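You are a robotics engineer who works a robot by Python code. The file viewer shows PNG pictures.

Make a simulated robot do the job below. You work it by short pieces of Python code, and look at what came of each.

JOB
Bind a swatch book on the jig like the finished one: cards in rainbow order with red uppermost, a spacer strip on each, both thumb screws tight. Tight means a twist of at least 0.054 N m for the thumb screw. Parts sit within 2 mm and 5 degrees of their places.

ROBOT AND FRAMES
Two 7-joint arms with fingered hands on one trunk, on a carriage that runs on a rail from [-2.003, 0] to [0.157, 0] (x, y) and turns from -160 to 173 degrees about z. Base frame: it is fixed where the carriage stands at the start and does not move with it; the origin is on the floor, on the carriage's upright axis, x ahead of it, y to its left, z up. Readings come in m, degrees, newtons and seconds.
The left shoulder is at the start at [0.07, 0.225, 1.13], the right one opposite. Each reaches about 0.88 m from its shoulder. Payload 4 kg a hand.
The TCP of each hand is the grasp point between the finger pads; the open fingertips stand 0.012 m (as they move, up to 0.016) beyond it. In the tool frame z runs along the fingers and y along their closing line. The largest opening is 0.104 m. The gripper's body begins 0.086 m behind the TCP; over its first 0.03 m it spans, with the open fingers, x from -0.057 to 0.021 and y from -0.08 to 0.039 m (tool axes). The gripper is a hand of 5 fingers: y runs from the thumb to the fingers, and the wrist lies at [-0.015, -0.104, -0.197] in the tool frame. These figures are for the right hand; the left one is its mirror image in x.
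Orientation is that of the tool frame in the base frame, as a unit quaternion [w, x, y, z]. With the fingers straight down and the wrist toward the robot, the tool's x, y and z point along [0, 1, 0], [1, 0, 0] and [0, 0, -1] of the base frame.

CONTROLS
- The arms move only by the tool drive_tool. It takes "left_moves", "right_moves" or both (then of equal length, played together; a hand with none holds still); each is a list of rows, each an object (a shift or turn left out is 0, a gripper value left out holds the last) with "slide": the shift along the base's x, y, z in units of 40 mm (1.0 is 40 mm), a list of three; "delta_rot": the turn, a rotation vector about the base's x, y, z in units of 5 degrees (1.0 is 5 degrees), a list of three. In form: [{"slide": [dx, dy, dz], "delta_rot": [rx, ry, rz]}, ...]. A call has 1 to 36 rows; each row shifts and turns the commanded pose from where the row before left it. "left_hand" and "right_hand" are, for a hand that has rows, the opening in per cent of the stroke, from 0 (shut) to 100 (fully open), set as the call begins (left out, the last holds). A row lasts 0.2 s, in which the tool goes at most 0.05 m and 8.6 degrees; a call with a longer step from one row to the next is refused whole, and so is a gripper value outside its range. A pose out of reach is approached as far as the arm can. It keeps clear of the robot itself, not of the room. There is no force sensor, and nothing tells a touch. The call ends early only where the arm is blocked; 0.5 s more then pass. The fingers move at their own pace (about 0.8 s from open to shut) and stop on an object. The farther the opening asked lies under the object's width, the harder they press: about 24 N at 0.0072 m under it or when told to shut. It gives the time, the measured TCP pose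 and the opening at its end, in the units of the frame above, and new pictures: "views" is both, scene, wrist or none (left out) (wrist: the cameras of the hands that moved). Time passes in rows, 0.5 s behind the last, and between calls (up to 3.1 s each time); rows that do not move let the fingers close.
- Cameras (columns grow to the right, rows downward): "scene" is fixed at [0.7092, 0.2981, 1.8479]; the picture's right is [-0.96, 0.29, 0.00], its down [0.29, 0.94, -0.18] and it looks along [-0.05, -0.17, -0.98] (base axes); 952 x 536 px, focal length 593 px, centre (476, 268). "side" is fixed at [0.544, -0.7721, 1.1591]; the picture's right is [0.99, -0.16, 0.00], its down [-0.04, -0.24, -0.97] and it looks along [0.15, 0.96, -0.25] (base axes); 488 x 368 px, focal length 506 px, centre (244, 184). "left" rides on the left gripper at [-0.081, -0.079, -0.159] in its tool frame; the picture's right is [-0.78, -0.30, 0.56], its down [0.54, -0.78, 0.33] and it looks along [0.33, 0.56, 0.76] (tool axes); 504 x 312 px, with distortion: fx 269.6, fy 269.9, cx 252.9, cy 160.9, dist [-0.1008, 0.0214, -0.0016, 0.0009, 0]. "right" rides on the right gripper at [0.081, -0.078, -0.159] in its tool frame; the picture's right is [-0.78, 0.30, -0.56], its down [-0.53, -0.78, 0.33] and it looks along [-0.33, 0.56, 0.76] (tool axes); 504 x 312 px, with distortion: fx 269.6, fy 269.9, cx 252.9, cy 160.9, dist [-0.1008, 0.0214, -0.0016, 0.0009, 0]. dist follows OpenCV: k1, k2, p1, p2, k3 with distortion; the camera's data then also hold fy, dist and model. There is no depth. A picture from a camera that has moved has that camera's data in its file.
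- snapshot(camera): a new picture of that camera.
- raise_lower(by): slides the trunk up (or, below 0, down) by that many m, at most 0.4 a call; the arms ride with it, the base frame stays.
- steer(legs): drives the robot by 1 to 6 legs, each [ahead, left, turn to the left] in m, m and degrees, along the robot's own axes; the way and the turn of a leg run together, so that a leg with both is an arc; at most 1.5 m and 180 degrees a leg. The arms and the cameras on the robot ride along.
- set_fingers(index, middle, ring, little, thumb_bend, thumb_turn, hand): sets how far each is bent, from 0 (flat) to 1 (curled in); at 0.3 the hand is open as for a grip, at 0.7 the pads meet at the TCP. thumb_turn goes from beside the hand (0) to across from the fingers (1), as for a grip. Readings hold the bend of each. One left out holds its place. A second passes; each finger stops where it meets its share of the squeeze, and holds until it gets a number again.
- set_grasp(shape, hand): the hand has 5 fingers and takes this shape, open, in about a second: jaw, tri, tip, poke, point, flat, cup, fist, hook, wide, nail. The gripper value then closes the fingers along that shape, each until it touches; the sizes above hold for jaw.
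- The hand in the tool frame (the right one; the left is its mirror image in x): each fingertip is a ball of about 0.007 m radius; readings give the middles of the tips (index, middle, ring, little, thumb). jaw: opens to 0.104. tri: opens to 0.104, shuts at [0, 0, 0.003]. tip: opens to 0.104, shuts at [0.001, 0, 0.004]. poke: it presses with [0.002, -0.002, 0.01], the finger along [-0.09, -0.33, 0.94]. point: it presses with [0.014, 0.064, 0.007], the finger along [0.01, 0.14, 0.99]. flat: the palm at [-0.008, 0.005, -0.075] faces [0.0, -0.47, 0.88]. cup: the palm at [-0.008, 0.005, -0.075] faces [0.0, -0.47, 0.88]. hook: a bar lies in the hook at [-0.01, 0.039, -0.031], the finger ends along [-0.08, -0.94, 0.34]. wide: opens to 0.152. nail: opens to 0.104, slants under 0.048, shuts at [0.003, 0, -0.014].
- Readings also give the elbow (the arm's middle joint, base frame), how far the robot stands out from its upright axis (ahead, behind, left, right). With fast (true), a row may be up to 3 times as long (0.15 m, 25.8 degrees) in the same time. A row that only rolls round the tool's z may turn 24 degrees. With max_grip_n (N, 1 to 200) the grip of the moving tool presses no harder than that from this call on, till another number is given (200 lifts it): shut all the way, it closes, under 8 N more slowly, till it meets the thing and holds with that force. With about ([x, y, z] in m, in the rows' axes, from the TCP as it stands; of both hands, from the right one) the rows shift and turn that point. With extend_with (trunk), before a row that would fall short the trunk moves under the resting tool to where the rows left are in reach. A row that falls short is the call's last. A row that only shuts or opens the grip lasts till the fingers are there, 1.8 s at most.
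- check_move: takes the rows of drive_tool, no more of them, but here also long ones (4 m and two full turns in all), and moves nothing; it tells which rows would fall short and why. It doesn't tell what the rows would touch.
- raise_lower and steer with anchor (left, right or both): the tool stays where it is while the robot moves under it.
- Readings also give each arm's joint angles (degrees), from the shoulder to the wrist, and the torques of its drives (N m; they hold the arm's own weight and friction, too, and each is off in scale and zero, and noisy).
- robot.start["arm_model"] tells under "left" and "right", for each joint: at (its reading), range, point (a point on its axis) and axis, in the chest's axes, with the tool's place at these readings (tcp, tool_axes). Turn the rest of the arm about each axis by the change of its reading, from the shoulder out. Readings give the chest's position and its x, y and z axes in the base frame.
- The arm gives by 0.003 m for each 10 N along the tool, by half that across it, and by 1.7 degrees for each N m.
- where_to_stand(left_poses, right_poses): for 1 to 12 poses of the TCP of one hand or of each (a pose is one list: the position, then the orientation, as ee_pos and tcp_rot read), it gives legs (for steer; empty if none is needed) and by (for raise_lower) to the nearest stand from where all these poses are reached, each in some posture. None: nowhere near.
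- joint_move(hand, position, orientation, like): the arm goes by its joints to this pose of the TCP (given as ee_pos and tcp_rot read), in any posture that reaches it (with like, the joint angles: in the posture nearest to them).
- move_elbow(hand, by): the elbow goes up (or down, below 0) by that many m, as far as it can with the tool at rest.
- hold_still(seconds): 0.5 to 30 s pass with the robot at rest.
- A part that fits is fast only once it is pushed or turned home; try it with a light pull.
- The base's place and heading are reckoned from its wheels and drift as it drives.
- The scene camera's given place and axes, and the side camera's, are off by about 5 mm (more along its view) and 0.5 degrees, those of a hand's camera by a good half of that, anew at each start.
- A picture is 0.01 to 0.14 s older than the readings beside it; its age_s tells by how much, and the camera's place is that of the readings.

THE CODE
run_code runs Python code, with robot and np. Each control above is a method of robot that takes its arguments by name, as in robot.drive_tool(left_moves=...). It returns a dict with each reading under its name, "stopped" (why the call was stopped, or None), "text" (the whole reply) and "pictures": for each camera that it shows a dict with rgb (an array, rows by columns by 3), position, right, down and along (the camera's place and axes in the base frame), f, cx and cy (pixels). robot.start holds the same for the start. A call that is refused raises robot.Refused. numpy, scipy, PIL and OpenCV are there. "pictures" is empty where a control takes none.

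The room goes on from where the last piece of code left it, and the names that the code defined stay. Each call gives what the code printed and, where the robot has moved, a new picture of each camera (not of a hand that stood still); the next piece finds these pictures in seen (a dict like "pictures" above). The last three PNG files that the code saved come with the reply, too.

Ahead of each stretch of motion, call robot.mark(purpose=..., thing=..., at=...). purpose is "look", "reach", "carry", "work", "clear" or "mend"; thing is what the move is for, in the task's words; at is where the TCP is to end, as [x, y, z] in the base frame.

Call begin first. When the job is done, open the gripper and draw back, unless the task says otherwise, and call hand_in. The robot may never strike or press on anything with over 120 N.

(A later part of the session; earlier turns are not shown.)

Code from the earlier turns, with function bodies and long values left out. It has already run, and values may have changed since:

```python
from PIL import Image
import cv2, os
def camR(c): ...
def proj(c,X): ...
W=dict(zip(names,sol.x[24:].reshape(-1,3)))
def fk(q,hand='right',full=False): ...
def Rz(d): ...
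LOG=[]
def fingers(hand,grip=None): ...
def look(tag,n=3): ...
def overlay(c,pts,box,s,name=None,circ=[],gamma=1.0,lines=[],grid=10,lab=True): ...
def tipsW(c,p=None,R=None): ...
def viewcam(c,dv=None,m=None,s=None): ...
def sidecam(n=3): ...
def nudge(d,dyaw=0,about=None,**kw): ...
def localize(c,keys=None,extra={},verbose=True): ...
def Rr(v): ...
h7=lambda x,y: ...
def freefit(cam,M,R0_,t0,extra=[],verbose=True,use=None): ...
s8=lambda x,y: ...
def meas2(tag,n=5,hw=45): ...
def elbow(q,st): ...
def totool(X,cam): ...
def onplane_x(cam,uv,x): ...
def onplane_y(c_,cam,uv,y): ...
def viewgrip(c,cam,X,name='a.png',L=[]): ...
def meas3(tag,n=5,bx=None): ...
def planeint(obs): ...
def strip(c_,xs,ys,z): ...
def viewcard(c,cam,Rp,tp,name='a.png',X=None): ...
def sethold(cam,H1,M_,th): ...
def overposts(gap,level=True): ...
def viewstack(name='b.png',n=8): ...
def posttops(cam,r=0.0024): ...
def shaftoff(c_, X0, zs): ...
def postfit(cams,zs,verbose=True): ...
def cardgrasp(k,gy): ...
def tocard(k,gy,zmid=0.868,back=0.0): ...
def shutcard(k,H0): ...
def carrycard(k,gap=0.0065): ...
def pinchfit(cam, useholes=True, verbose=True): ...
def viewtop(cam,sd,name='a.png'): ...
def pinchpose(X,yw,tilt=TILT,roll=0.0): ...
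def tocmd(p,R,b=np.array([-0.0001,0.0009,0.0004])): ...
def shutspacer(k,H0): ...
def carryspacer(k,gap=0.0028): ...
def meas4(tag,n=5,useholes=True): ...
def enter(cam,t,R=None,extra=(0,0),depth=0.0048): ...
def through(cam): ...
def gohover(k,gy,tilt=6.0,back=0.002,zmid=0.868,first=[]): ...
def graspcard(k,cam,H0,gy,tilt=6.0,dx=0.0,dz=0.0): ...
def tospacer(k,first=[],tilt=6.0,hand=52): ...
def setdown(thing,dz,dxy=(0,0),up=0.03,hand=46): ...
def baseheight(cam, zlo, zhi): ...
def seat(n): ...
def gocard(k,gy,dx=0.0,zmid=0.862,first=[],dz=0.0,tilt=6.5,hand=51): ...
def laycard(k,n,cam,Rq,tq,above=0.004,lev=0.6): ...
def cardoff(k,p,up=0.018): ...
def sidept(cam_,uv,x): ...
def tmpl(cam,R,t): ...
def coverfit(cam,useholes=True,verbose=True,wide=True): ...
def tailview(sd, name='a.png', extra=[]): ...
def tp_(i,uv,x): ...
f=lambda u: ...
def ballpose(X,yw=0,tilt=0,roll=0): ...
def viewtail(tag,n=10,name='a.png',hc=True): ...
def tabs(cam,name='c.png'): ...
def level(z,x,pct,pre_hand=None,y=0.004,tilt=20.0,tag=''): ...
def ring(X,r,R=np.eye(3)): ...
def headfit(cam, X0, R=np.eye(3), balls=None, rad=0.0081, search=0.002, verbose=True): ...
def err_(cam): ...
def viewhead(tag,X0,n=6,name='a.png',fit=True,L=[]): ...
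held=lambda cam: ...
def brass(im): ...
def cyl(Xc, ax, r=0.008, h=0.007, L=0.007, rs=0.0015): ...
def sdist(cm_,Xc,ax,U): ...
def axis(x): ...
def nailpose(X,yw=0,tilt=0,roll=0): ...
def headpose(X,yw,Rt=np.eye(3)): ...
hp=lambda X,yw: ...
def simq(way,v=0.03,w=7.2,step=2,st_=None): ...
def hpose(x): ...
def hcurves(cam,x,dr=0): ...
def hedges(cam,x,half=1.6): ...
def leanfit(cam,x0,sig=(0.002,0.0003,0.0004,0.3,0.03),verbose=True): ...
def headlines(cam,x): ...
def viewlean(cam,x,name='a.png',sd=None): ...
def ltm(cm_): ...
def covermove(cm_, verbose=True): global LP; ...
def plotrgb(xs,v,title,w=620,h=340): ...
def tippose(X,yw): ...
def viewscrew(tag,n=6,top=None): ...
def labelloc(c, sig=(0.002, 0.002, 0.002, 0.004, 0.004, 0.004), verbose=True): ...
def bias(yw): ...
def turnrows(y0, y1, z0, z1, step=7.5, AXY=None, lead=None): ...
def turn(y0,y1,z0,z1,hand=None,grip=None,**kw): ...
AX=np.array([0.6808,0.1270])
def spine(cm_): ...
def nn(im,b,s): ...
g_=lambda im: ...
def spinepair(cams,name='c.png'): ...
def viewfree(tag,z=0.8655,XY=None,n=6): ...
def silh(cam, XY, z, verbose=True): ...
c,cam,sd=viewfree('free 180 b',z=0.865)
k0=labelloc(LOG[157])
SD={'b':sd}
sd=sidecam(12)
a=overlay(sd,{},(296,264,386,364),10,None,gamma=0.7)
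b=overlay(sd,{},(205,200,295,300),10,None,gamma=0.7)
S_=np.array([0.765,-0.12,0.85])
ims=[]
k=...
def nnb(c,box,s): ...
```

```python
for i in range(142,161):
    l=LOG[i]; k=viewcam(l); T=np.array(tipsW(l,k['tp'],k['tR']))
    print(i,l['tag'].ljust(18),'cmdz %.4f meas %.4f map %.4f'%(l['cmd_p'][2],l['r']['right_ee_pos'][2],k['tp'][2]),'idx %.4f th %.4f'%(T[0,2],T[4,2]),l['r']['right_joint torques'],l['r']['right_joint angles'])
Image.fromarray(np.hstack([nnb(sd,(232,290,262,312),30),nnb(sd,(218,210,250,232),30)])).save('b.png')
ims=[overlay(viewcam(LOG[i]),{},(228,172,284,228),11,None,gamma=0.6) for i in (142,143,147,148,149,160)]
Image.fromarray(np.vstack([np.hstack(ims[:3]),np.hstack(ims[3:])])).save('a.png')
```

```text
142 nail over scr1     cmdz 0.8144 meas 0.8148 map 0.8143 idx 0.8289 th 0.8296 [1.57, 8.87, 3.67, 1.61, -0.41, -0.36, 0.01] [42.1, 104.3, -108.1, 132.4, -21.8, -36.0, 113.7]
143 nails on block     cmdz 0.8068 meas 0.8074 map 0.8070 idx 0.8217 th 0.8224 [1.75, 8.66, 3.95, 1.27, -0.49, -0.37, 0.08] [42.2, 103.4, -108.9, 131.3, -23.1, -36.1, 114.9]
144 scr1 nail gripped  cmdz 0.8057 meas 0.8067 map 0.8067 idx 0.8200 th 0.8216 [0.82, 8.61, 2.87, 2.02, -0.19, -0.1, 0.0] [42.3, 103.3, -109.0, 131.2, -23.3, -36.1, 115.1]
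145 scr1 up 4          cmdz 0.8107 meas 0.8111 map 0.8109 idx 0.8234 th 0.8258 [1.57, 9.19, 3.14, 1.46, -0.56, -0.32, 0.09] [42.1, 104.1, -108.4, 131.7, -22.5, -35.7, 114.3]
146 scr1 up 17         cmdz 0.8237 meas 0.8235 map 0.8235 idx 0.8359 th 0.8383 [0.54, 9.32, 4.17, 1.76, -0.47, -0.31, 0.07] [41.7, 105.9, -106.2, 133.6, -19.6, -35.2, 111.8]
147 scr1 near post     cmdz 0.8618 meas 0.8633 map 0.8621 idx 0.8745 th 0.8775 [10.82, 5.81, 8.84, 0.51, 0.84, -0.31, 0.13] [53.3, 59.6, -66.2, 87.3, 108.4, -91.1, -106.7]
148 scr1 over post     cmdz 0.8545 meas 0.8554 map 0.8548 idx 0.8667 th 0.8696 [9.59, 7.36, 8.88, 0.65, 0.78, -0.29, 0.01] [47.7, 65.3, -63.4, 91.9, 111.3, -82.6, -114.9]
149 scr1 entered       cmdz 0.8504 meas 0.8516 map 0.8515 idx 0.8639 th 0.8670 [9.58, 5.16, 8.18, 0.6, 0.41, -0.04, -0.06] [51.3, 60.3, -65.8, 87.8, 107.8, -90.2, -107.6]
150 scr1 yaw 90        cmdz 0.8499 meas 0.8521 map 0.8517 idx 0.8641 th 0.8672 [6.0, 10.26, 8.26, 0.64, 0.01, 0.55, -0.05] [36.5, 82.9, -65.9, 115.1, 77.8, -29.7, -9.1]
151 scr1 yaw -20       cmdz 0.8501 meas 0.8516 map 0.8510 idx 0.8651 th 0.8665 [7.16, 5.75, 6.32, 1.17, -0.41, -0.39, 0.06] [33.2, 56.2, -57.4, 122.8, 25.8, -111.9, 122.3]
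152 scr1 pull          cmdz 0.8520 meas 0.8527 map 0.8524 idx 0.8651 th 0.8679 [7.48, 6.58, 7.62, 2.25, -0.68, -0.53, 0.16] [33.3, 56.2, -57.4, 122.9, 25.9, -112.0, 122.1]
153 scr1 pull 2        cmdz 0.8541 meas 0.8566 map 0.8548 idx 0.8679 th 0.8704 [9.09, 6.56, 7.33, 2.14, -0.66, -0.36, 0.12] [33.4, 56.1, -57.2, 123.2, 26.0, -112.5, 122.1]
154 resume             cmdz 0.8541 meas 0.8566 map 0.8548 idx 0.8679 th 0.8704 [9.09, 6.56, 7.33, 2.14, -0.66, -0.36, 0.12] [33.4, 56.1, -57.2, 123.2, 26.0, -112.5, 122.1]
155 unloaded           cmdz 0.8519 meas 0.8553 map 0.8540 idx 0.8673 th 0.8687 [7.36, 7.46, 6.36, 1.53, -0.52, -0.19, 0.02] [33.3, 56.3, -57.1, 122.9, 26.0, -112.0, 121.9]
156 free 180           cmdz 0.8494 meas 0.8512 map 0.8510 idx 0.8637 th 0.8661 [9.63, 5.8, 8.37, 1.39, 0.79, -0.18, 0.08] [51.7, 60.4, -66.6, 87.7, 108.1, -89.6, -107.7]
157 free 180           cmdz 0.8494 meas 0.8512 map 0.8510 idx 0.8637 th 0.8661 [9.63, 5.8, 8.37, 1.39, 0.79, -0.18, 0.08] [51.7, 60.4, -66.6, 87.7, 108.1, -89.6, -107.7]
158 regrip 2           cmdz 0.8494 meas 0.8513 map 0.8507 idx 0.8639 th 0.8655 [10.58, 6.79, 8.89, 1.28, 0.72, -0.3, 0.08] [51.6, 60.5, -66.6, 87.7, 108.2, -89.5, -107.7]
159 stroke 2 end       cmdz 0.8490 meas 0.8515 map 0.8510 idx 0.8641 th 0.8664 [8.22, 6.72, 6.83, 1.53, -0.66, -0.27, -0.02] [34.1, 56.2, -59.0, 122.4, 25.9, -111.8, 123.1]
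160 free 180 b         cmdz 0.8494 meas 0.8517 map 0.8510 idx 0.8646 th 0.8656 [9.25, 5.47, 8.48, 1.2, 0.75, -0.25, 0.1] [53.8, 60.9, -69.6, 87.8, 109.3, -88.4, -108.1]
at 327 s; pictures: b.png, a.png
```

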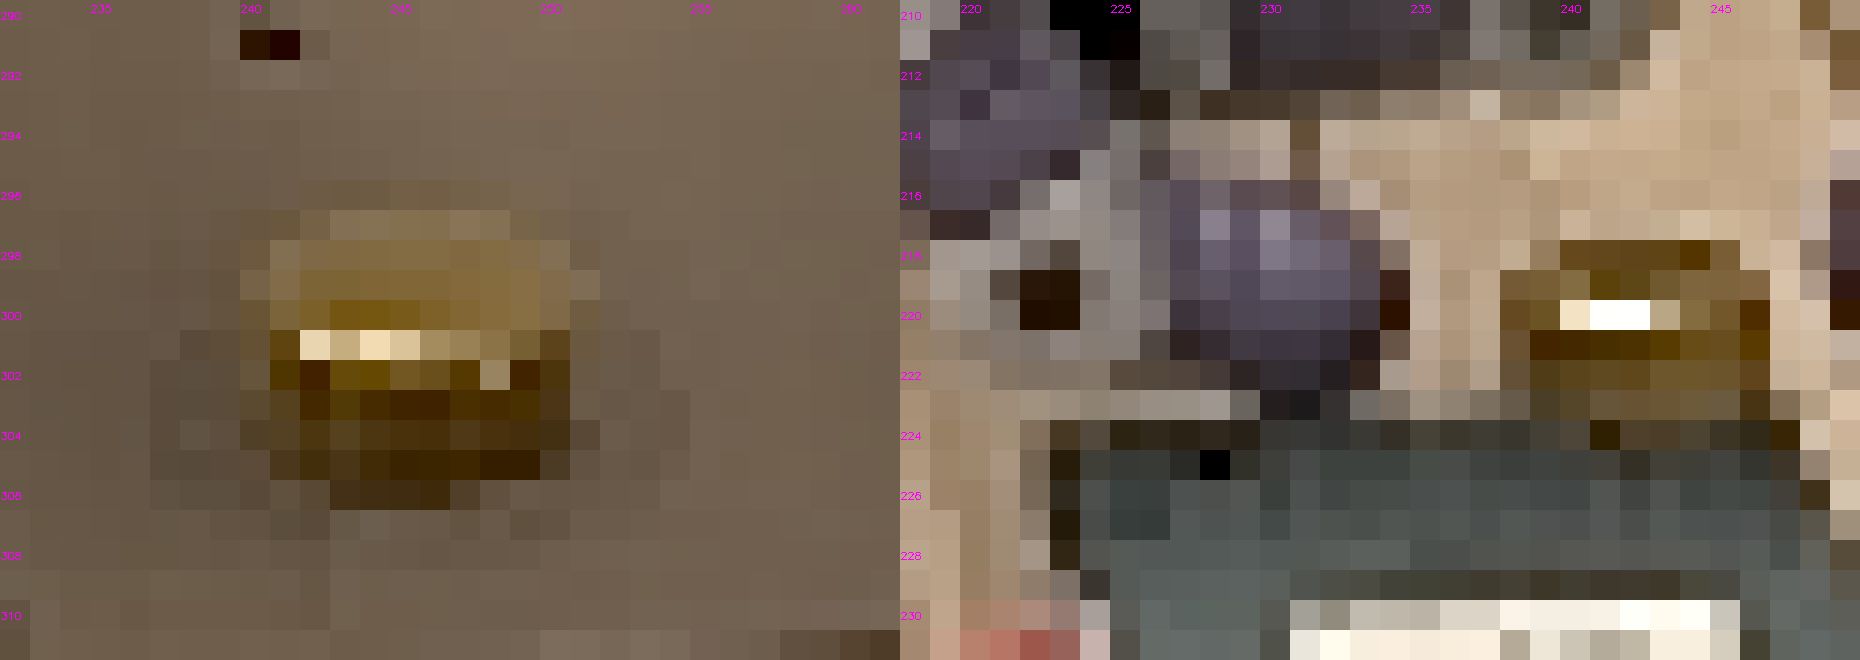

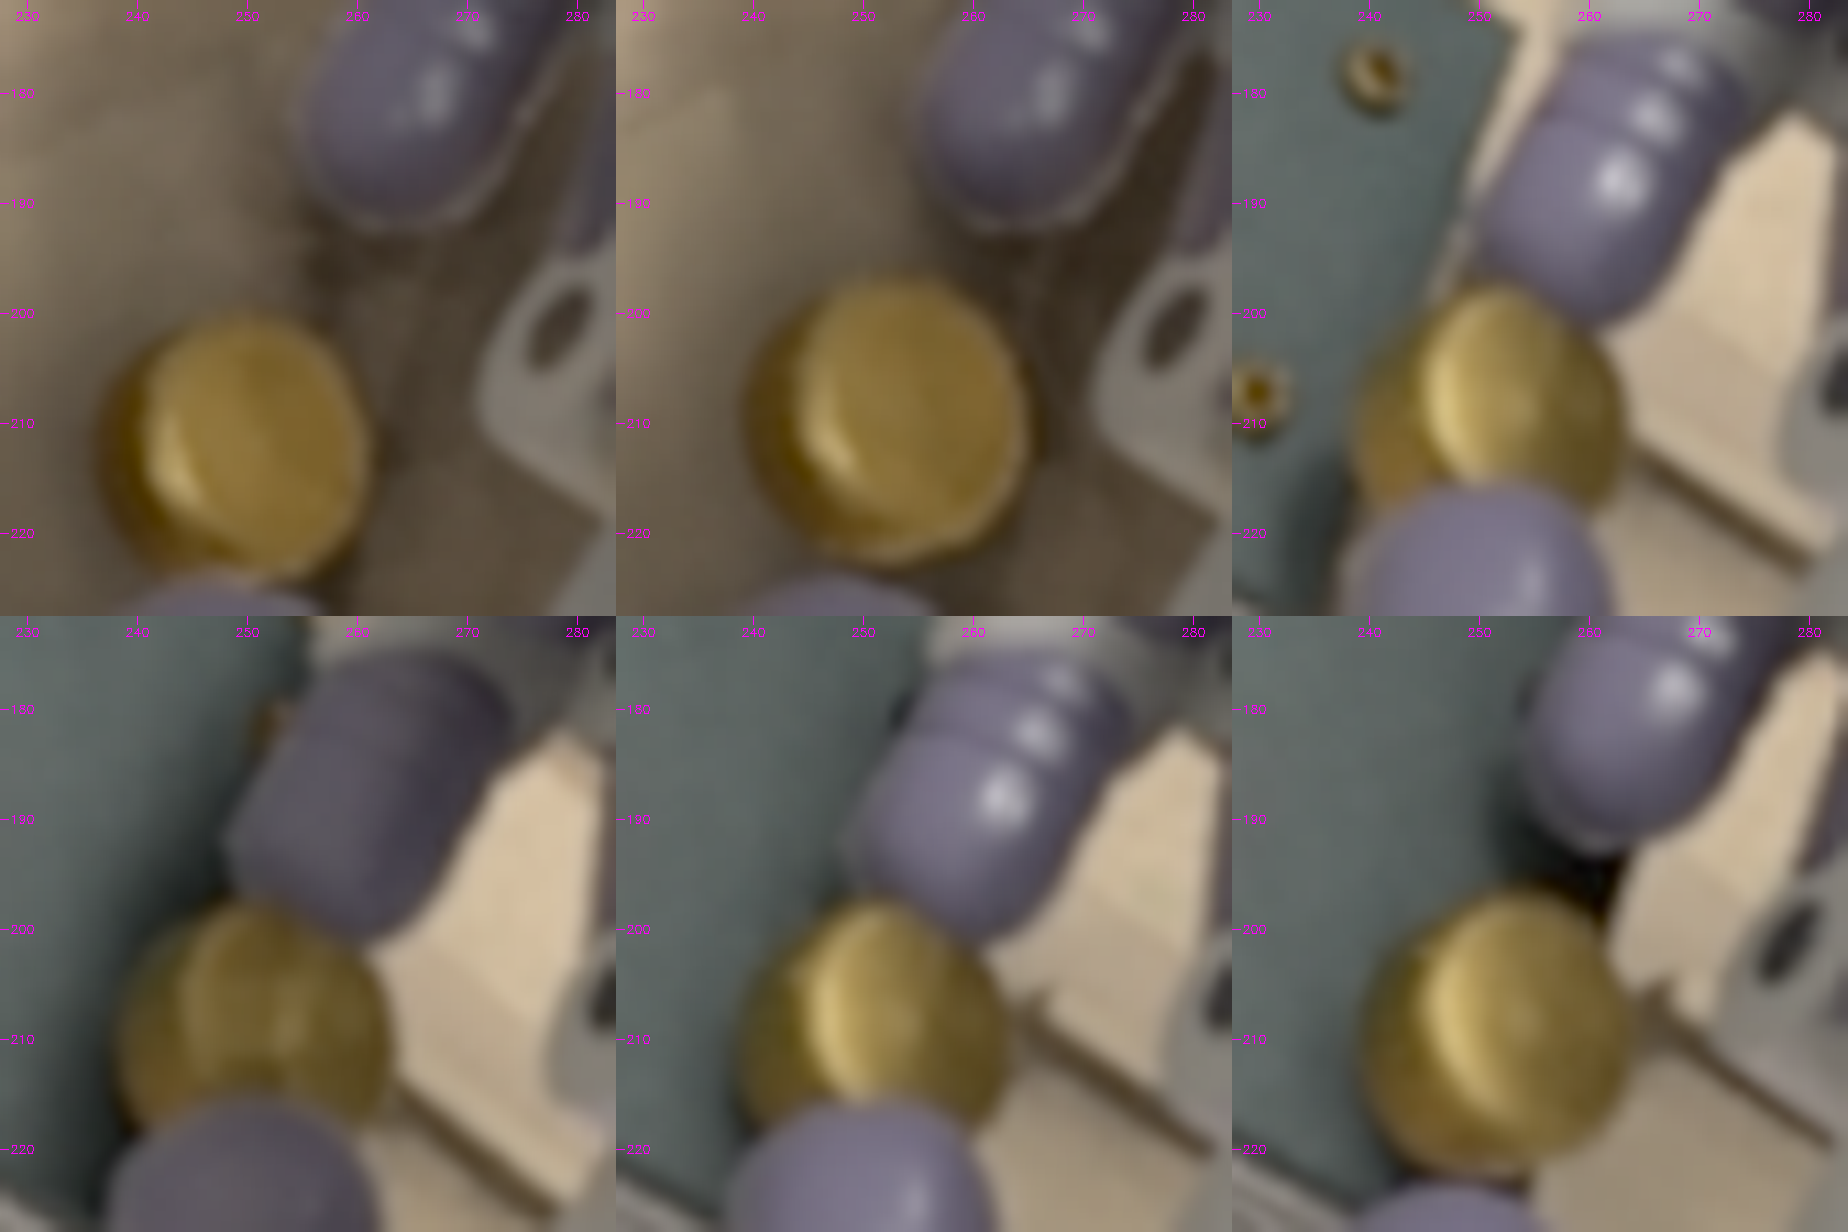

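```python
def cycle(z0=0.8528,z1=0.8518,zb=0.8528,grip=8,y0=180,y1=-20,op=24,step=9,bstep=16,AXY=None,tag='',back=True,view=True):
    fingers(0,grip)
    turn(y0,y1,z0,z1,step=step,AXY=AXY)
    c=look('stroke end '+tag,n=4); cam=localize(c); print('   tips',np.round(1000*np.array(c['r']['right_fingertips']),1)[[0,4]].tolist()); c['sd']=sidecam(6)
    silh(cam,AX if AXY is None else AXY,0.865)
    if back: turn(y1,y0,zb+0.0007,zb,hand=op,step=bstep,lead=[zb+0.0003,zb+0.0007],AXY=AXY)
    return c,cam
robot.mark(purpose='work',thing='first thumb screw',at=[0.680,0.130,0.850])
ce,came=cycle(tag='3')
c,cam,sd=viewfree('free 180 c',z=0.8655); c['sd']=sd; x=covermove(cam); k=labelloc(c); silh(k,AX,0.8655)
Image.fromarray(np.hstack([nnb(SD['b'],(220,210,250,232),30),nnb(sd,(220,210,250,232),30)])).save('b.png')
```

```text
t 328.1 stop None p [0.6805 0.1297 0.8512] yaw 180.00 tilt -0.08 0.24 w 0.0129 q [53.7, 60.9, -69.6, 87.8, 109.3, -88.3, -108.0] chest [0.1561, 0.0002, 1.2228]
   tips [[0.004, 0.0114, -0.0137], [-0.008, -0.0043, -0.0494], [-0.0245, -0.0065, -0.0563], [-0.0362, -0.0082, -0.0628], [0.0031, -0.0152, -0.0157]] [0.74, 0.94, 0.96, 0.97, 0.5, 1.0]
t 333.4 stop None p [0.6816 0.1231 0.8508] yaw -20.20 tilt -0.23 0.54 w 0.0105 q [35.7, 56.7, -60.4, 122.7, 27.0, -111.7, 124.1] chest [0.157, 0.0009, 1.221]
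   rows 24 meas-cmd mm [ 1.5025 -0.4475  2.4   ] [8.32, 5.71, 7.68, 2.11, -0.73, -0.52, 0.18]
look 161 stroke end 3
 loc stroke end 3 j_lf j_ln j_rn rms 0.13
   tcp(map) [0.6808 0.1233 0.8505] true-cmd [ 0.7 -0.3  2.1] [ 0.31 -0.33 -0.23]
   tips [[3.4, 12.3, -12.7], [2.5, -13.3, -15.0]]
    far [9.4 9.5 9.6 9.6 9.6 9.9 9.8 9.3 8.7 8.2 8.3]
    low [   1.8    2.     2.3    2.4    2.4    2.5    2.4    1.8   -2.1    7.  -855. ]
t 337.4 stop None p [0.6809 0.1314 0.8518] yaw -179.92 tilt -0.32 0.16 w 0.0255 q [52.9, 60.9, -68.6, 87.7, 109.0, -88.5, -108.3] chest [0.157, 0.0008, 1.2253]
   rows 16 meas-cmd mm [1.5 1.4 2.4] [10.7, 6.47, 8.61, 1.18, 0.65, -0.38, 0.11]
look 162 free 180 c
 loc free 180 c j_rf rms 0.02
   tcp(map) [0.6796 0.1301 0.8512] true-cmd [0.2 0.1 1.8] [-0.06  0.22  0.05]
   balls [[0.6596, 0.1282, 0.8641], [0.7007, 0.1275, 0.8658]] TIP [0.6803 0.127  0.8543]
   cover moved [-0.94 -0.89] yaw -0.46 n 7776 cost/n 0.07
   by label: tcp [0.6803 0.1311 0.8509] tip [0.681 0.128 0.854] rot [0.04 0.14 0.43] n 7776 jig px {'j_rf': [0.11, -3.41]}
    far [11.  10.4  9.8  9.1  8.4  7.6  7.9  8.4  8.7  8.3  8. ]
    low [5.4 5.  4.6 4.3 3.8 3.4 2.9 2.5 2.2 1.6 0.9]
at 337 s; pictures: scene, side, a.png, b.png
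```

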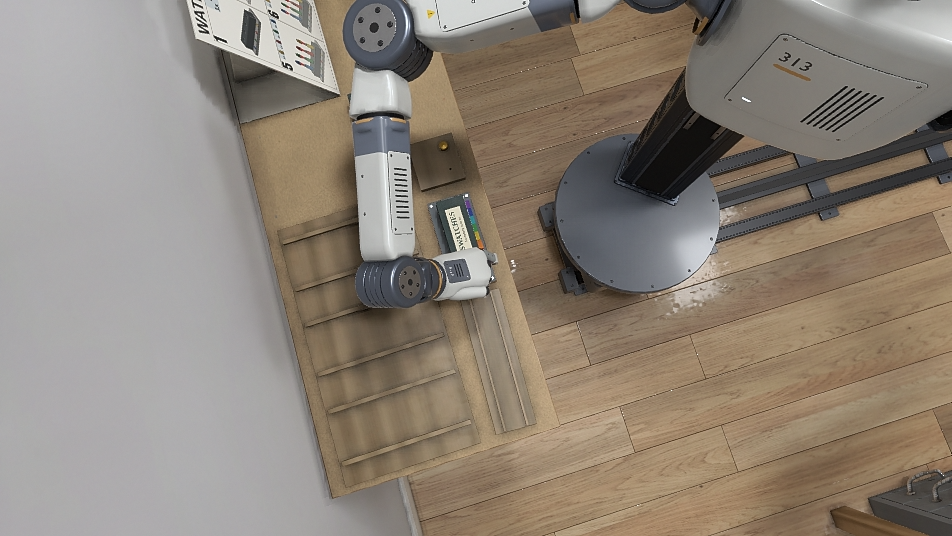

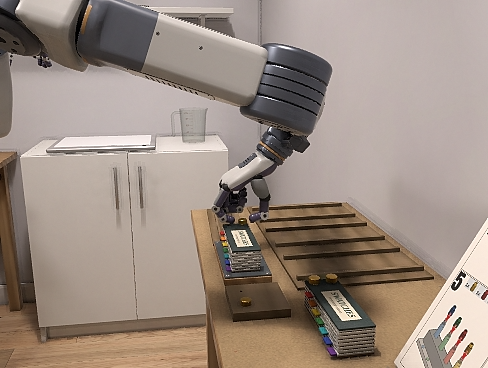

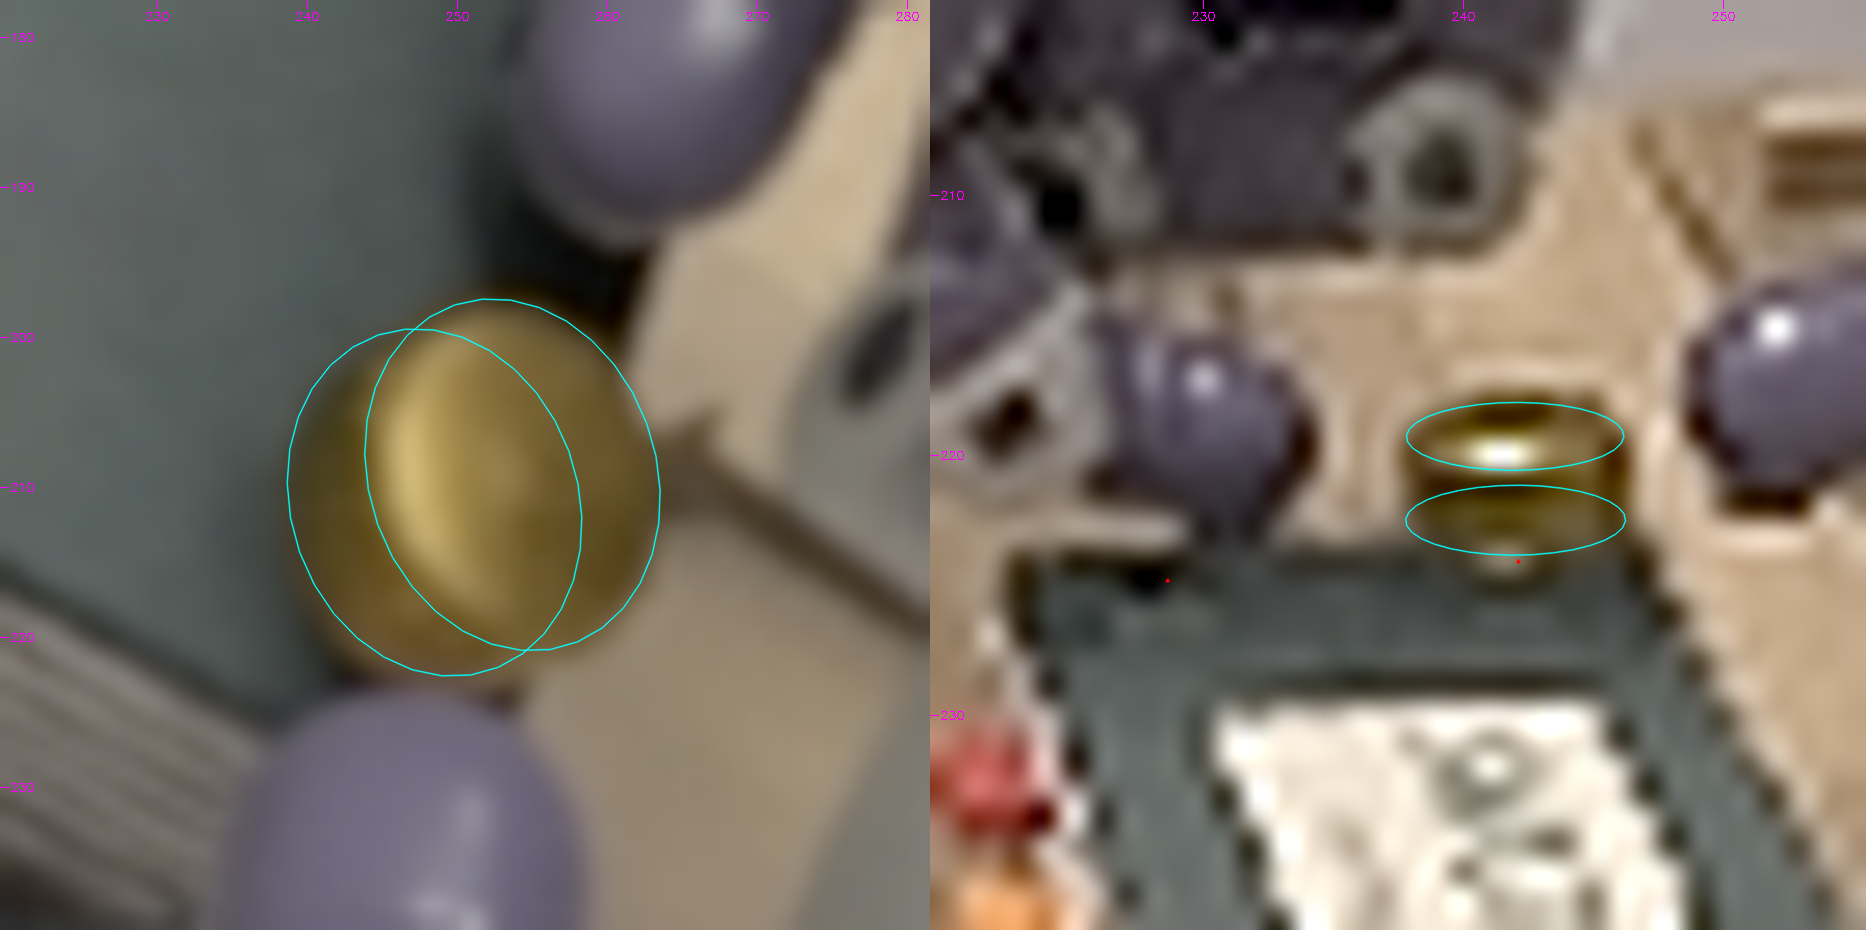

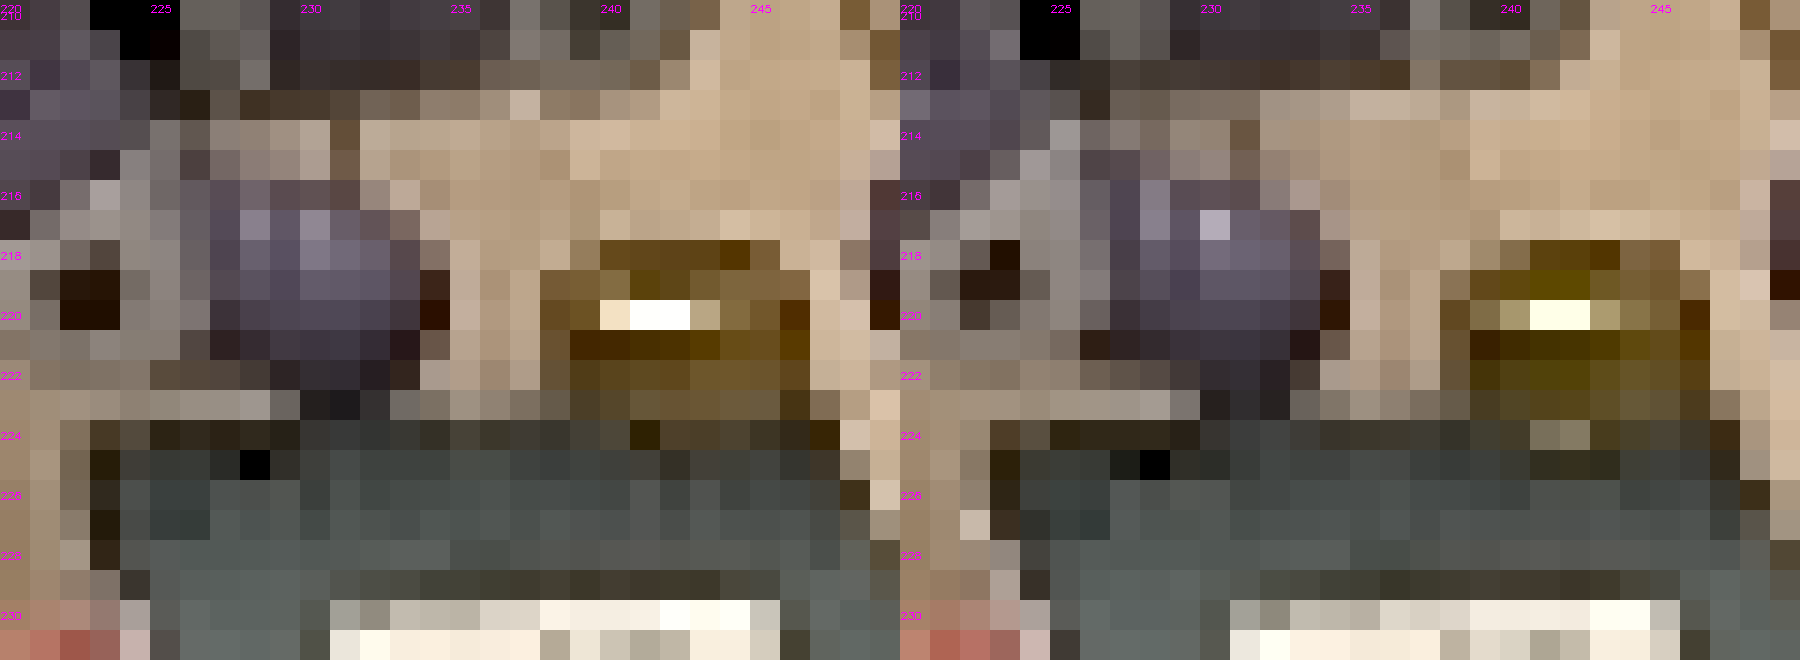

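```python
print([(i,l['tag']) for i,l in enumerate(LOG[:42])])
ims=[]
for i,X in ((0,W['pk_f']),(1,W['pk_f']),(5,W['pk_f']),(6,W['pk_f']),(7,W['pk_f']),(12,W['pk_f']),(13,W['pk_f']),(14,W['pk_f'])):
    k=viewcam(LOG[i]); X=(W['pk_f']+W['pk_n'])/2; u=proj(k,X)[0]; d=np.linalg.norm(X-k['position']); h=int(0.032*270/d)
    try:
        im=overlay(k,{},(int(u[0])-h,int(u[1])-h,int(u[0])+h,int(u[1])+h),max(1,int(240/h)),None,gamma=0.6); ims.append(cv2.resize(im,(470,470),interpolation=cv2.INTER_CUBIC))
    except Exception as e: ims.append(np.zeros((470,470,3),np.uint8))
Image.fromarray(np.vstack([np.hstack(ims[:4]),np.hstack(ims[4:])])).save('a.png')
for i in (147,148,149,157,158):
    print(i,LOG[i]['tag']); k=labelloc(LOG[i]); x=covermove(viewcam(LOG[i]))
    if i>147: silh(k,AX,0.8655+(0.003 if i==148 else 0))
```

```text
[(0, 'start'), (1, 'after steer'), (2, 'over postA'), (3, 'at postA'), (4, 'postA pinched'), (5, 'postA over pocket'), (6, 'postA at rim'), (7, 'postA down'), (8, 'postA released'), (9, 'over postB'), (10, 'at postB'), (11, 'postB pinched'), (12, 'postB over pocket'), (13, 'postB at rim'), (14, 'postB at rim 2'), (15, 'postB down'), (16, 'postB released'), (17, 'leaving jig'), (18, 'after turn'), (19, 'at back'), (20, 'back gripped'), (21, 'back over posts'), (22, 'back near posts'), (23, 'back on tips'), (24, 'back low'), (25, 'back released'), (26, 'mend 1'), (27, 'mend pre'), (28, 'mend at'), (29, 'mend pinched'), (30, 'mend far pre'), (31, 'mend far at'), (32, 'mend far pinched'), (33, 'mend back off'), (34, 'mend spine view'), (35, 'mend far pre2'), (36, 'mend far at2'), (37, 'mend settle'), (38, 'mend nudge pre'), (39, 'mend nudged'), (40, 'at violet'), (41, 'violet pre')]
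147 scr1 near post
   by label: tcp [0.6818 0.139  0.8621] tip [0.6825 0.1359 0.8652] rot [ 0.   -0.   -0.02] n 7776 jig px {'j_lf': [-0.17, 0.04], 'j_rf': [0.04, 0.02]}
   cover moved [0. 0.] yaw 0.00 n 7776 cost/n 0.00
148 scr1 over post
   by label: tcp [0.6796 0.1318 0.8546] tip [0.6804 0.1283 0.8572] rot [-0.24  0.03  0.08] n 7776 jig px {'j_lf': [-0.05, -0.05], 'j_rf': [0.07, -0.06]}
   cover moved [-0.06 -0.24] yaw 0.05 n 7776 cost/n 0.06
    far [13.6 12.7 10.5  9.2 10.4 10.9 10.  10.2 10.7 11.2 11.1]
    low [8.2 6.4 5.9 5.9 5.8 5.7 5.6 5.4 5.1 4.3 4.1]
149 scr1 entered
   by label: tcp [0.68   0.131  0.8515] tip [0.6808 0.1279 0.8546] rot [-0.08  0.16 -0.07] n 7776 jig px {'j_rf': [-0.69, -0.55]}
   cover moved [-0.46 -0.66] yaw 0.13 n 7776 cost/n 0.07
    far [11.7 11.2 11.  10.   9.   7.4  7.9  8.3  8.   7.8  8.1]
    low [   5.4    5.     4.9    4.7    4.5    4.2    3.7    3.3    2.3 -855.  -855. ]
157 free 180
   by label: tcp [0.6803 0.1311 0.8507] tip [0.681  0.128  0.8538] rot [-0.18  0.17  0.06] n 7776 jig px {'j_rf': [0.17, -1.98]}
   cover moved [-1.14 -0.71] yaw -0.02 n 7776 cost/n 0.06
    far [10.7 10.6  9.8  9.4  8.5  7.7  7.9  8.4  9.   8.5  8.1]
    low [5.3 4.4 4.3 3.9 3.7 3.3 2.8 2.4 2.  1.6 0.9]
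158 regrip 2
   by label: tcp [0.6798 0.1314 0.8507] tip [0.6805 0.1283 0.8538] rot [-0.07  0.19  0.14] n 7776 jig px {'j_rf': [-0.01, -2.23]}
   cover moved [-0.86 -0.86] yaw -0.16 n 7776 cost/n 0.06
    far [11.1 10.4 10.1  9.5  8.8  8.2  8.5  8.5  8.1  8.1  8.2]
    low [   4.6    5.     4.4    4.2    4.     3.8    3.5    2.9    2.2 -855.  -855. ]
at 337 s; pictures: a.png
```

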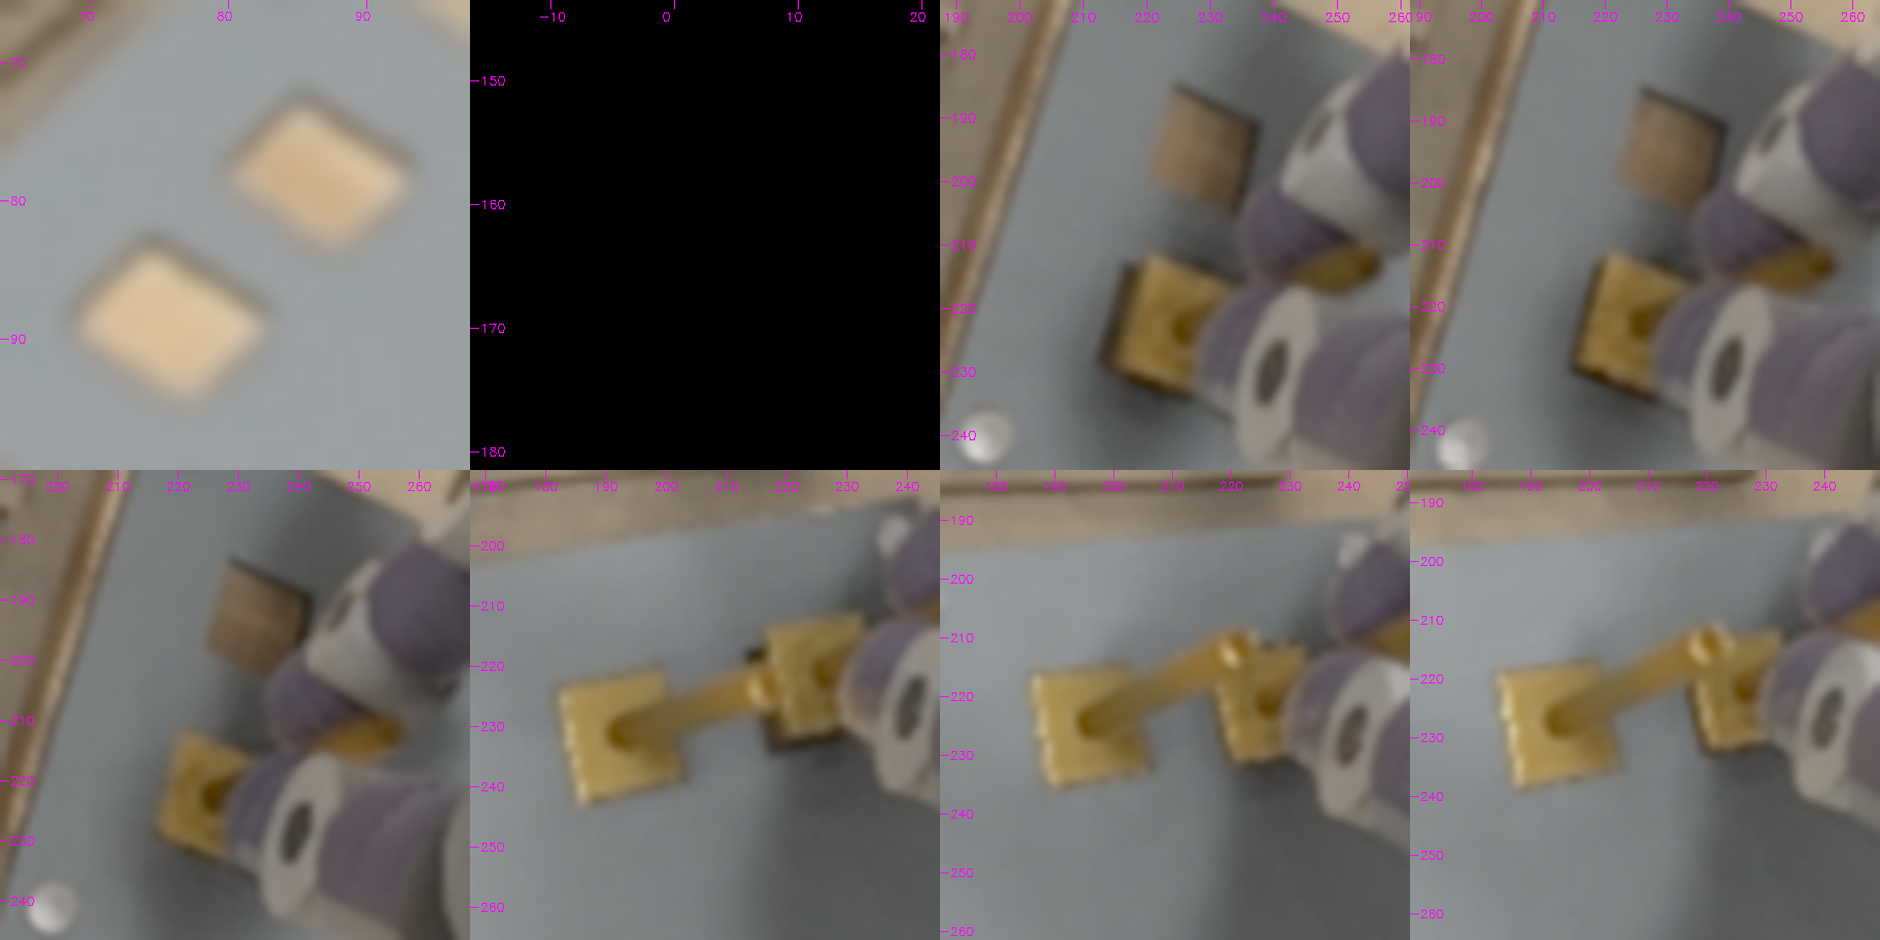

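```python
def jacF(q,head=51):
    T,Rt,pts,axs=fk(np.array(q),'right',True); return np.cross(axs,T-pts)@Rz(head).T, axs@Rz(head).T
for i in (159,162):
    Jv,Jw=jacF(LOG[i]['r']['right_joint angles']); print(i,'dtau per N up on the hand',np.round(-Jv[:,2],3),'per Nm about z',np.round(-Jw[:,2],2))
robot.mark(purpose='work',thing='first thumb screw',at=[0.680,0.130,0.849])
r=fingers(0,12); c0=look('grip 4',n=4); k0=localize(c0); k0l=labelloc(c0); silh(k0l,AX,0.8655); print(c0['r']['right_joint torques'])
r=nudge([0,0,-0.002],nmin=2)
c,cam,sd=viewfree('push 4',z=0.8655); c['sd']=sd; k=labelloc(c); silh(k,AX,0.8655); print(c['r']['right_joint torques'],np.round(1000*np.array(c['r']['right_fingertips']),1)[[0,4]].tolist())
```

```text
159 dtau per N up on the hand [-0.356 -0.087 -0.263 -0.146  0.092  0.047 -0.009] per Nm about z [-0.    0.56  0.46 -0.83  0.01 -0.51  0.8 ]
162 dtau per N up on the hand [-0.361 -0.061 -0.277 -0.095 -0.096  0.045 -0.009] per Nm about z [-0.    0.8   0.29 -0.93  0.21  0.57  0.8 ]
t 338.9 stop None p [0.6809 0.1311 0.8522] yaw 179.84 tilt -0.16 0.16 w 0.0101 q [52.9, 60.9, -68.6, 87.8, 108.9, -88.5, -107.9] chest [0.1569, 0.0005, 1.2253]
   tips [[0.0034, 0.0116, -0.0128], [-0.0074, -0.0041, -0.0543], [-0.0253, -0.008, -0.061], [-0.0362, -0.0076, -0.0669], [0.0029, -0.0138, -0.0145]] [0.74, 0.97, 0.99, 1.0, 0.5, 1.0]
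look 163 grip 4
 loc grip 4 j_rf rms 0.05
   tcp(map) [0.6796 0.1297 0.8515] true-cmd [ 0.2 -0.3  2.1] [-0.17  0.13 -0.17]
   by label: tcp [0.6803 0.1308 0.8513] tip [0.681  0.1277 0.8545] rot [-0.04  0.1   0.42] n 7776 jig px {'j_rf': [0.06, -3.35]}
    far [11.7 10.6 10.1  9.8  8.4  7.2  7.1  7.1  6.8  6.6  6.9]
    low [   4.7    5.2    4.2    4.6    3.9    3.5    3.3    2.2 -855.     5.9    7.4]
[10.15, 6.06, 8.28, 1.37, 0.65, -0.29, 0.1]
t 340.1 stop None p [0.6808 0.1313 0.8516] yaw 179.84 tilt -0.16 0.16 w 0.0101 q [52.8, 60.9, -68.6, 87.8, 108.9, -88.4, -108.0] chest [0.1568, 0.0004, 1.2253]
   rows 2 meas-cmd mm [1.4 1.3 4.2]
look 164 push 4
 loc push 4 j_rf rms 0.05
   tcp(map) [0.6795 0.1298 0.8506] true-cmd [ 0.1 -0.2  3.2] [-0.13  0.11 -0.18]
   balls [[0.6676, 0.127, 0.8633], [0.6933, 0.1269, 0.8651]] TIP [0.6802 0.1267 0.8537]
   by label: tcp [0.6802 0.1309 0.8506] tip [0.681  0.1278 0.8537] rot [-0.05  0.06  0.42] n 7776 jig px {'j_rf': [0.15, -3.37]}
    far [11.7 10.7 10.4  9.8  8.2  7.3  7.3  7.3  6.7  6.7  6.9]
    low [   4.6    4.6    4.9    4.     3.9    3.5    3.     1.8 -855.     4.3    6.8]
[8.3, 5.03, 6.9, 0.94, 0.44, 0.01, 0.13] [[2.9, 11.9, -12.7], [2.9, -13.8, -14.5]]
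at 340 s; pictures: scene, right, side, a.png, b.png
```

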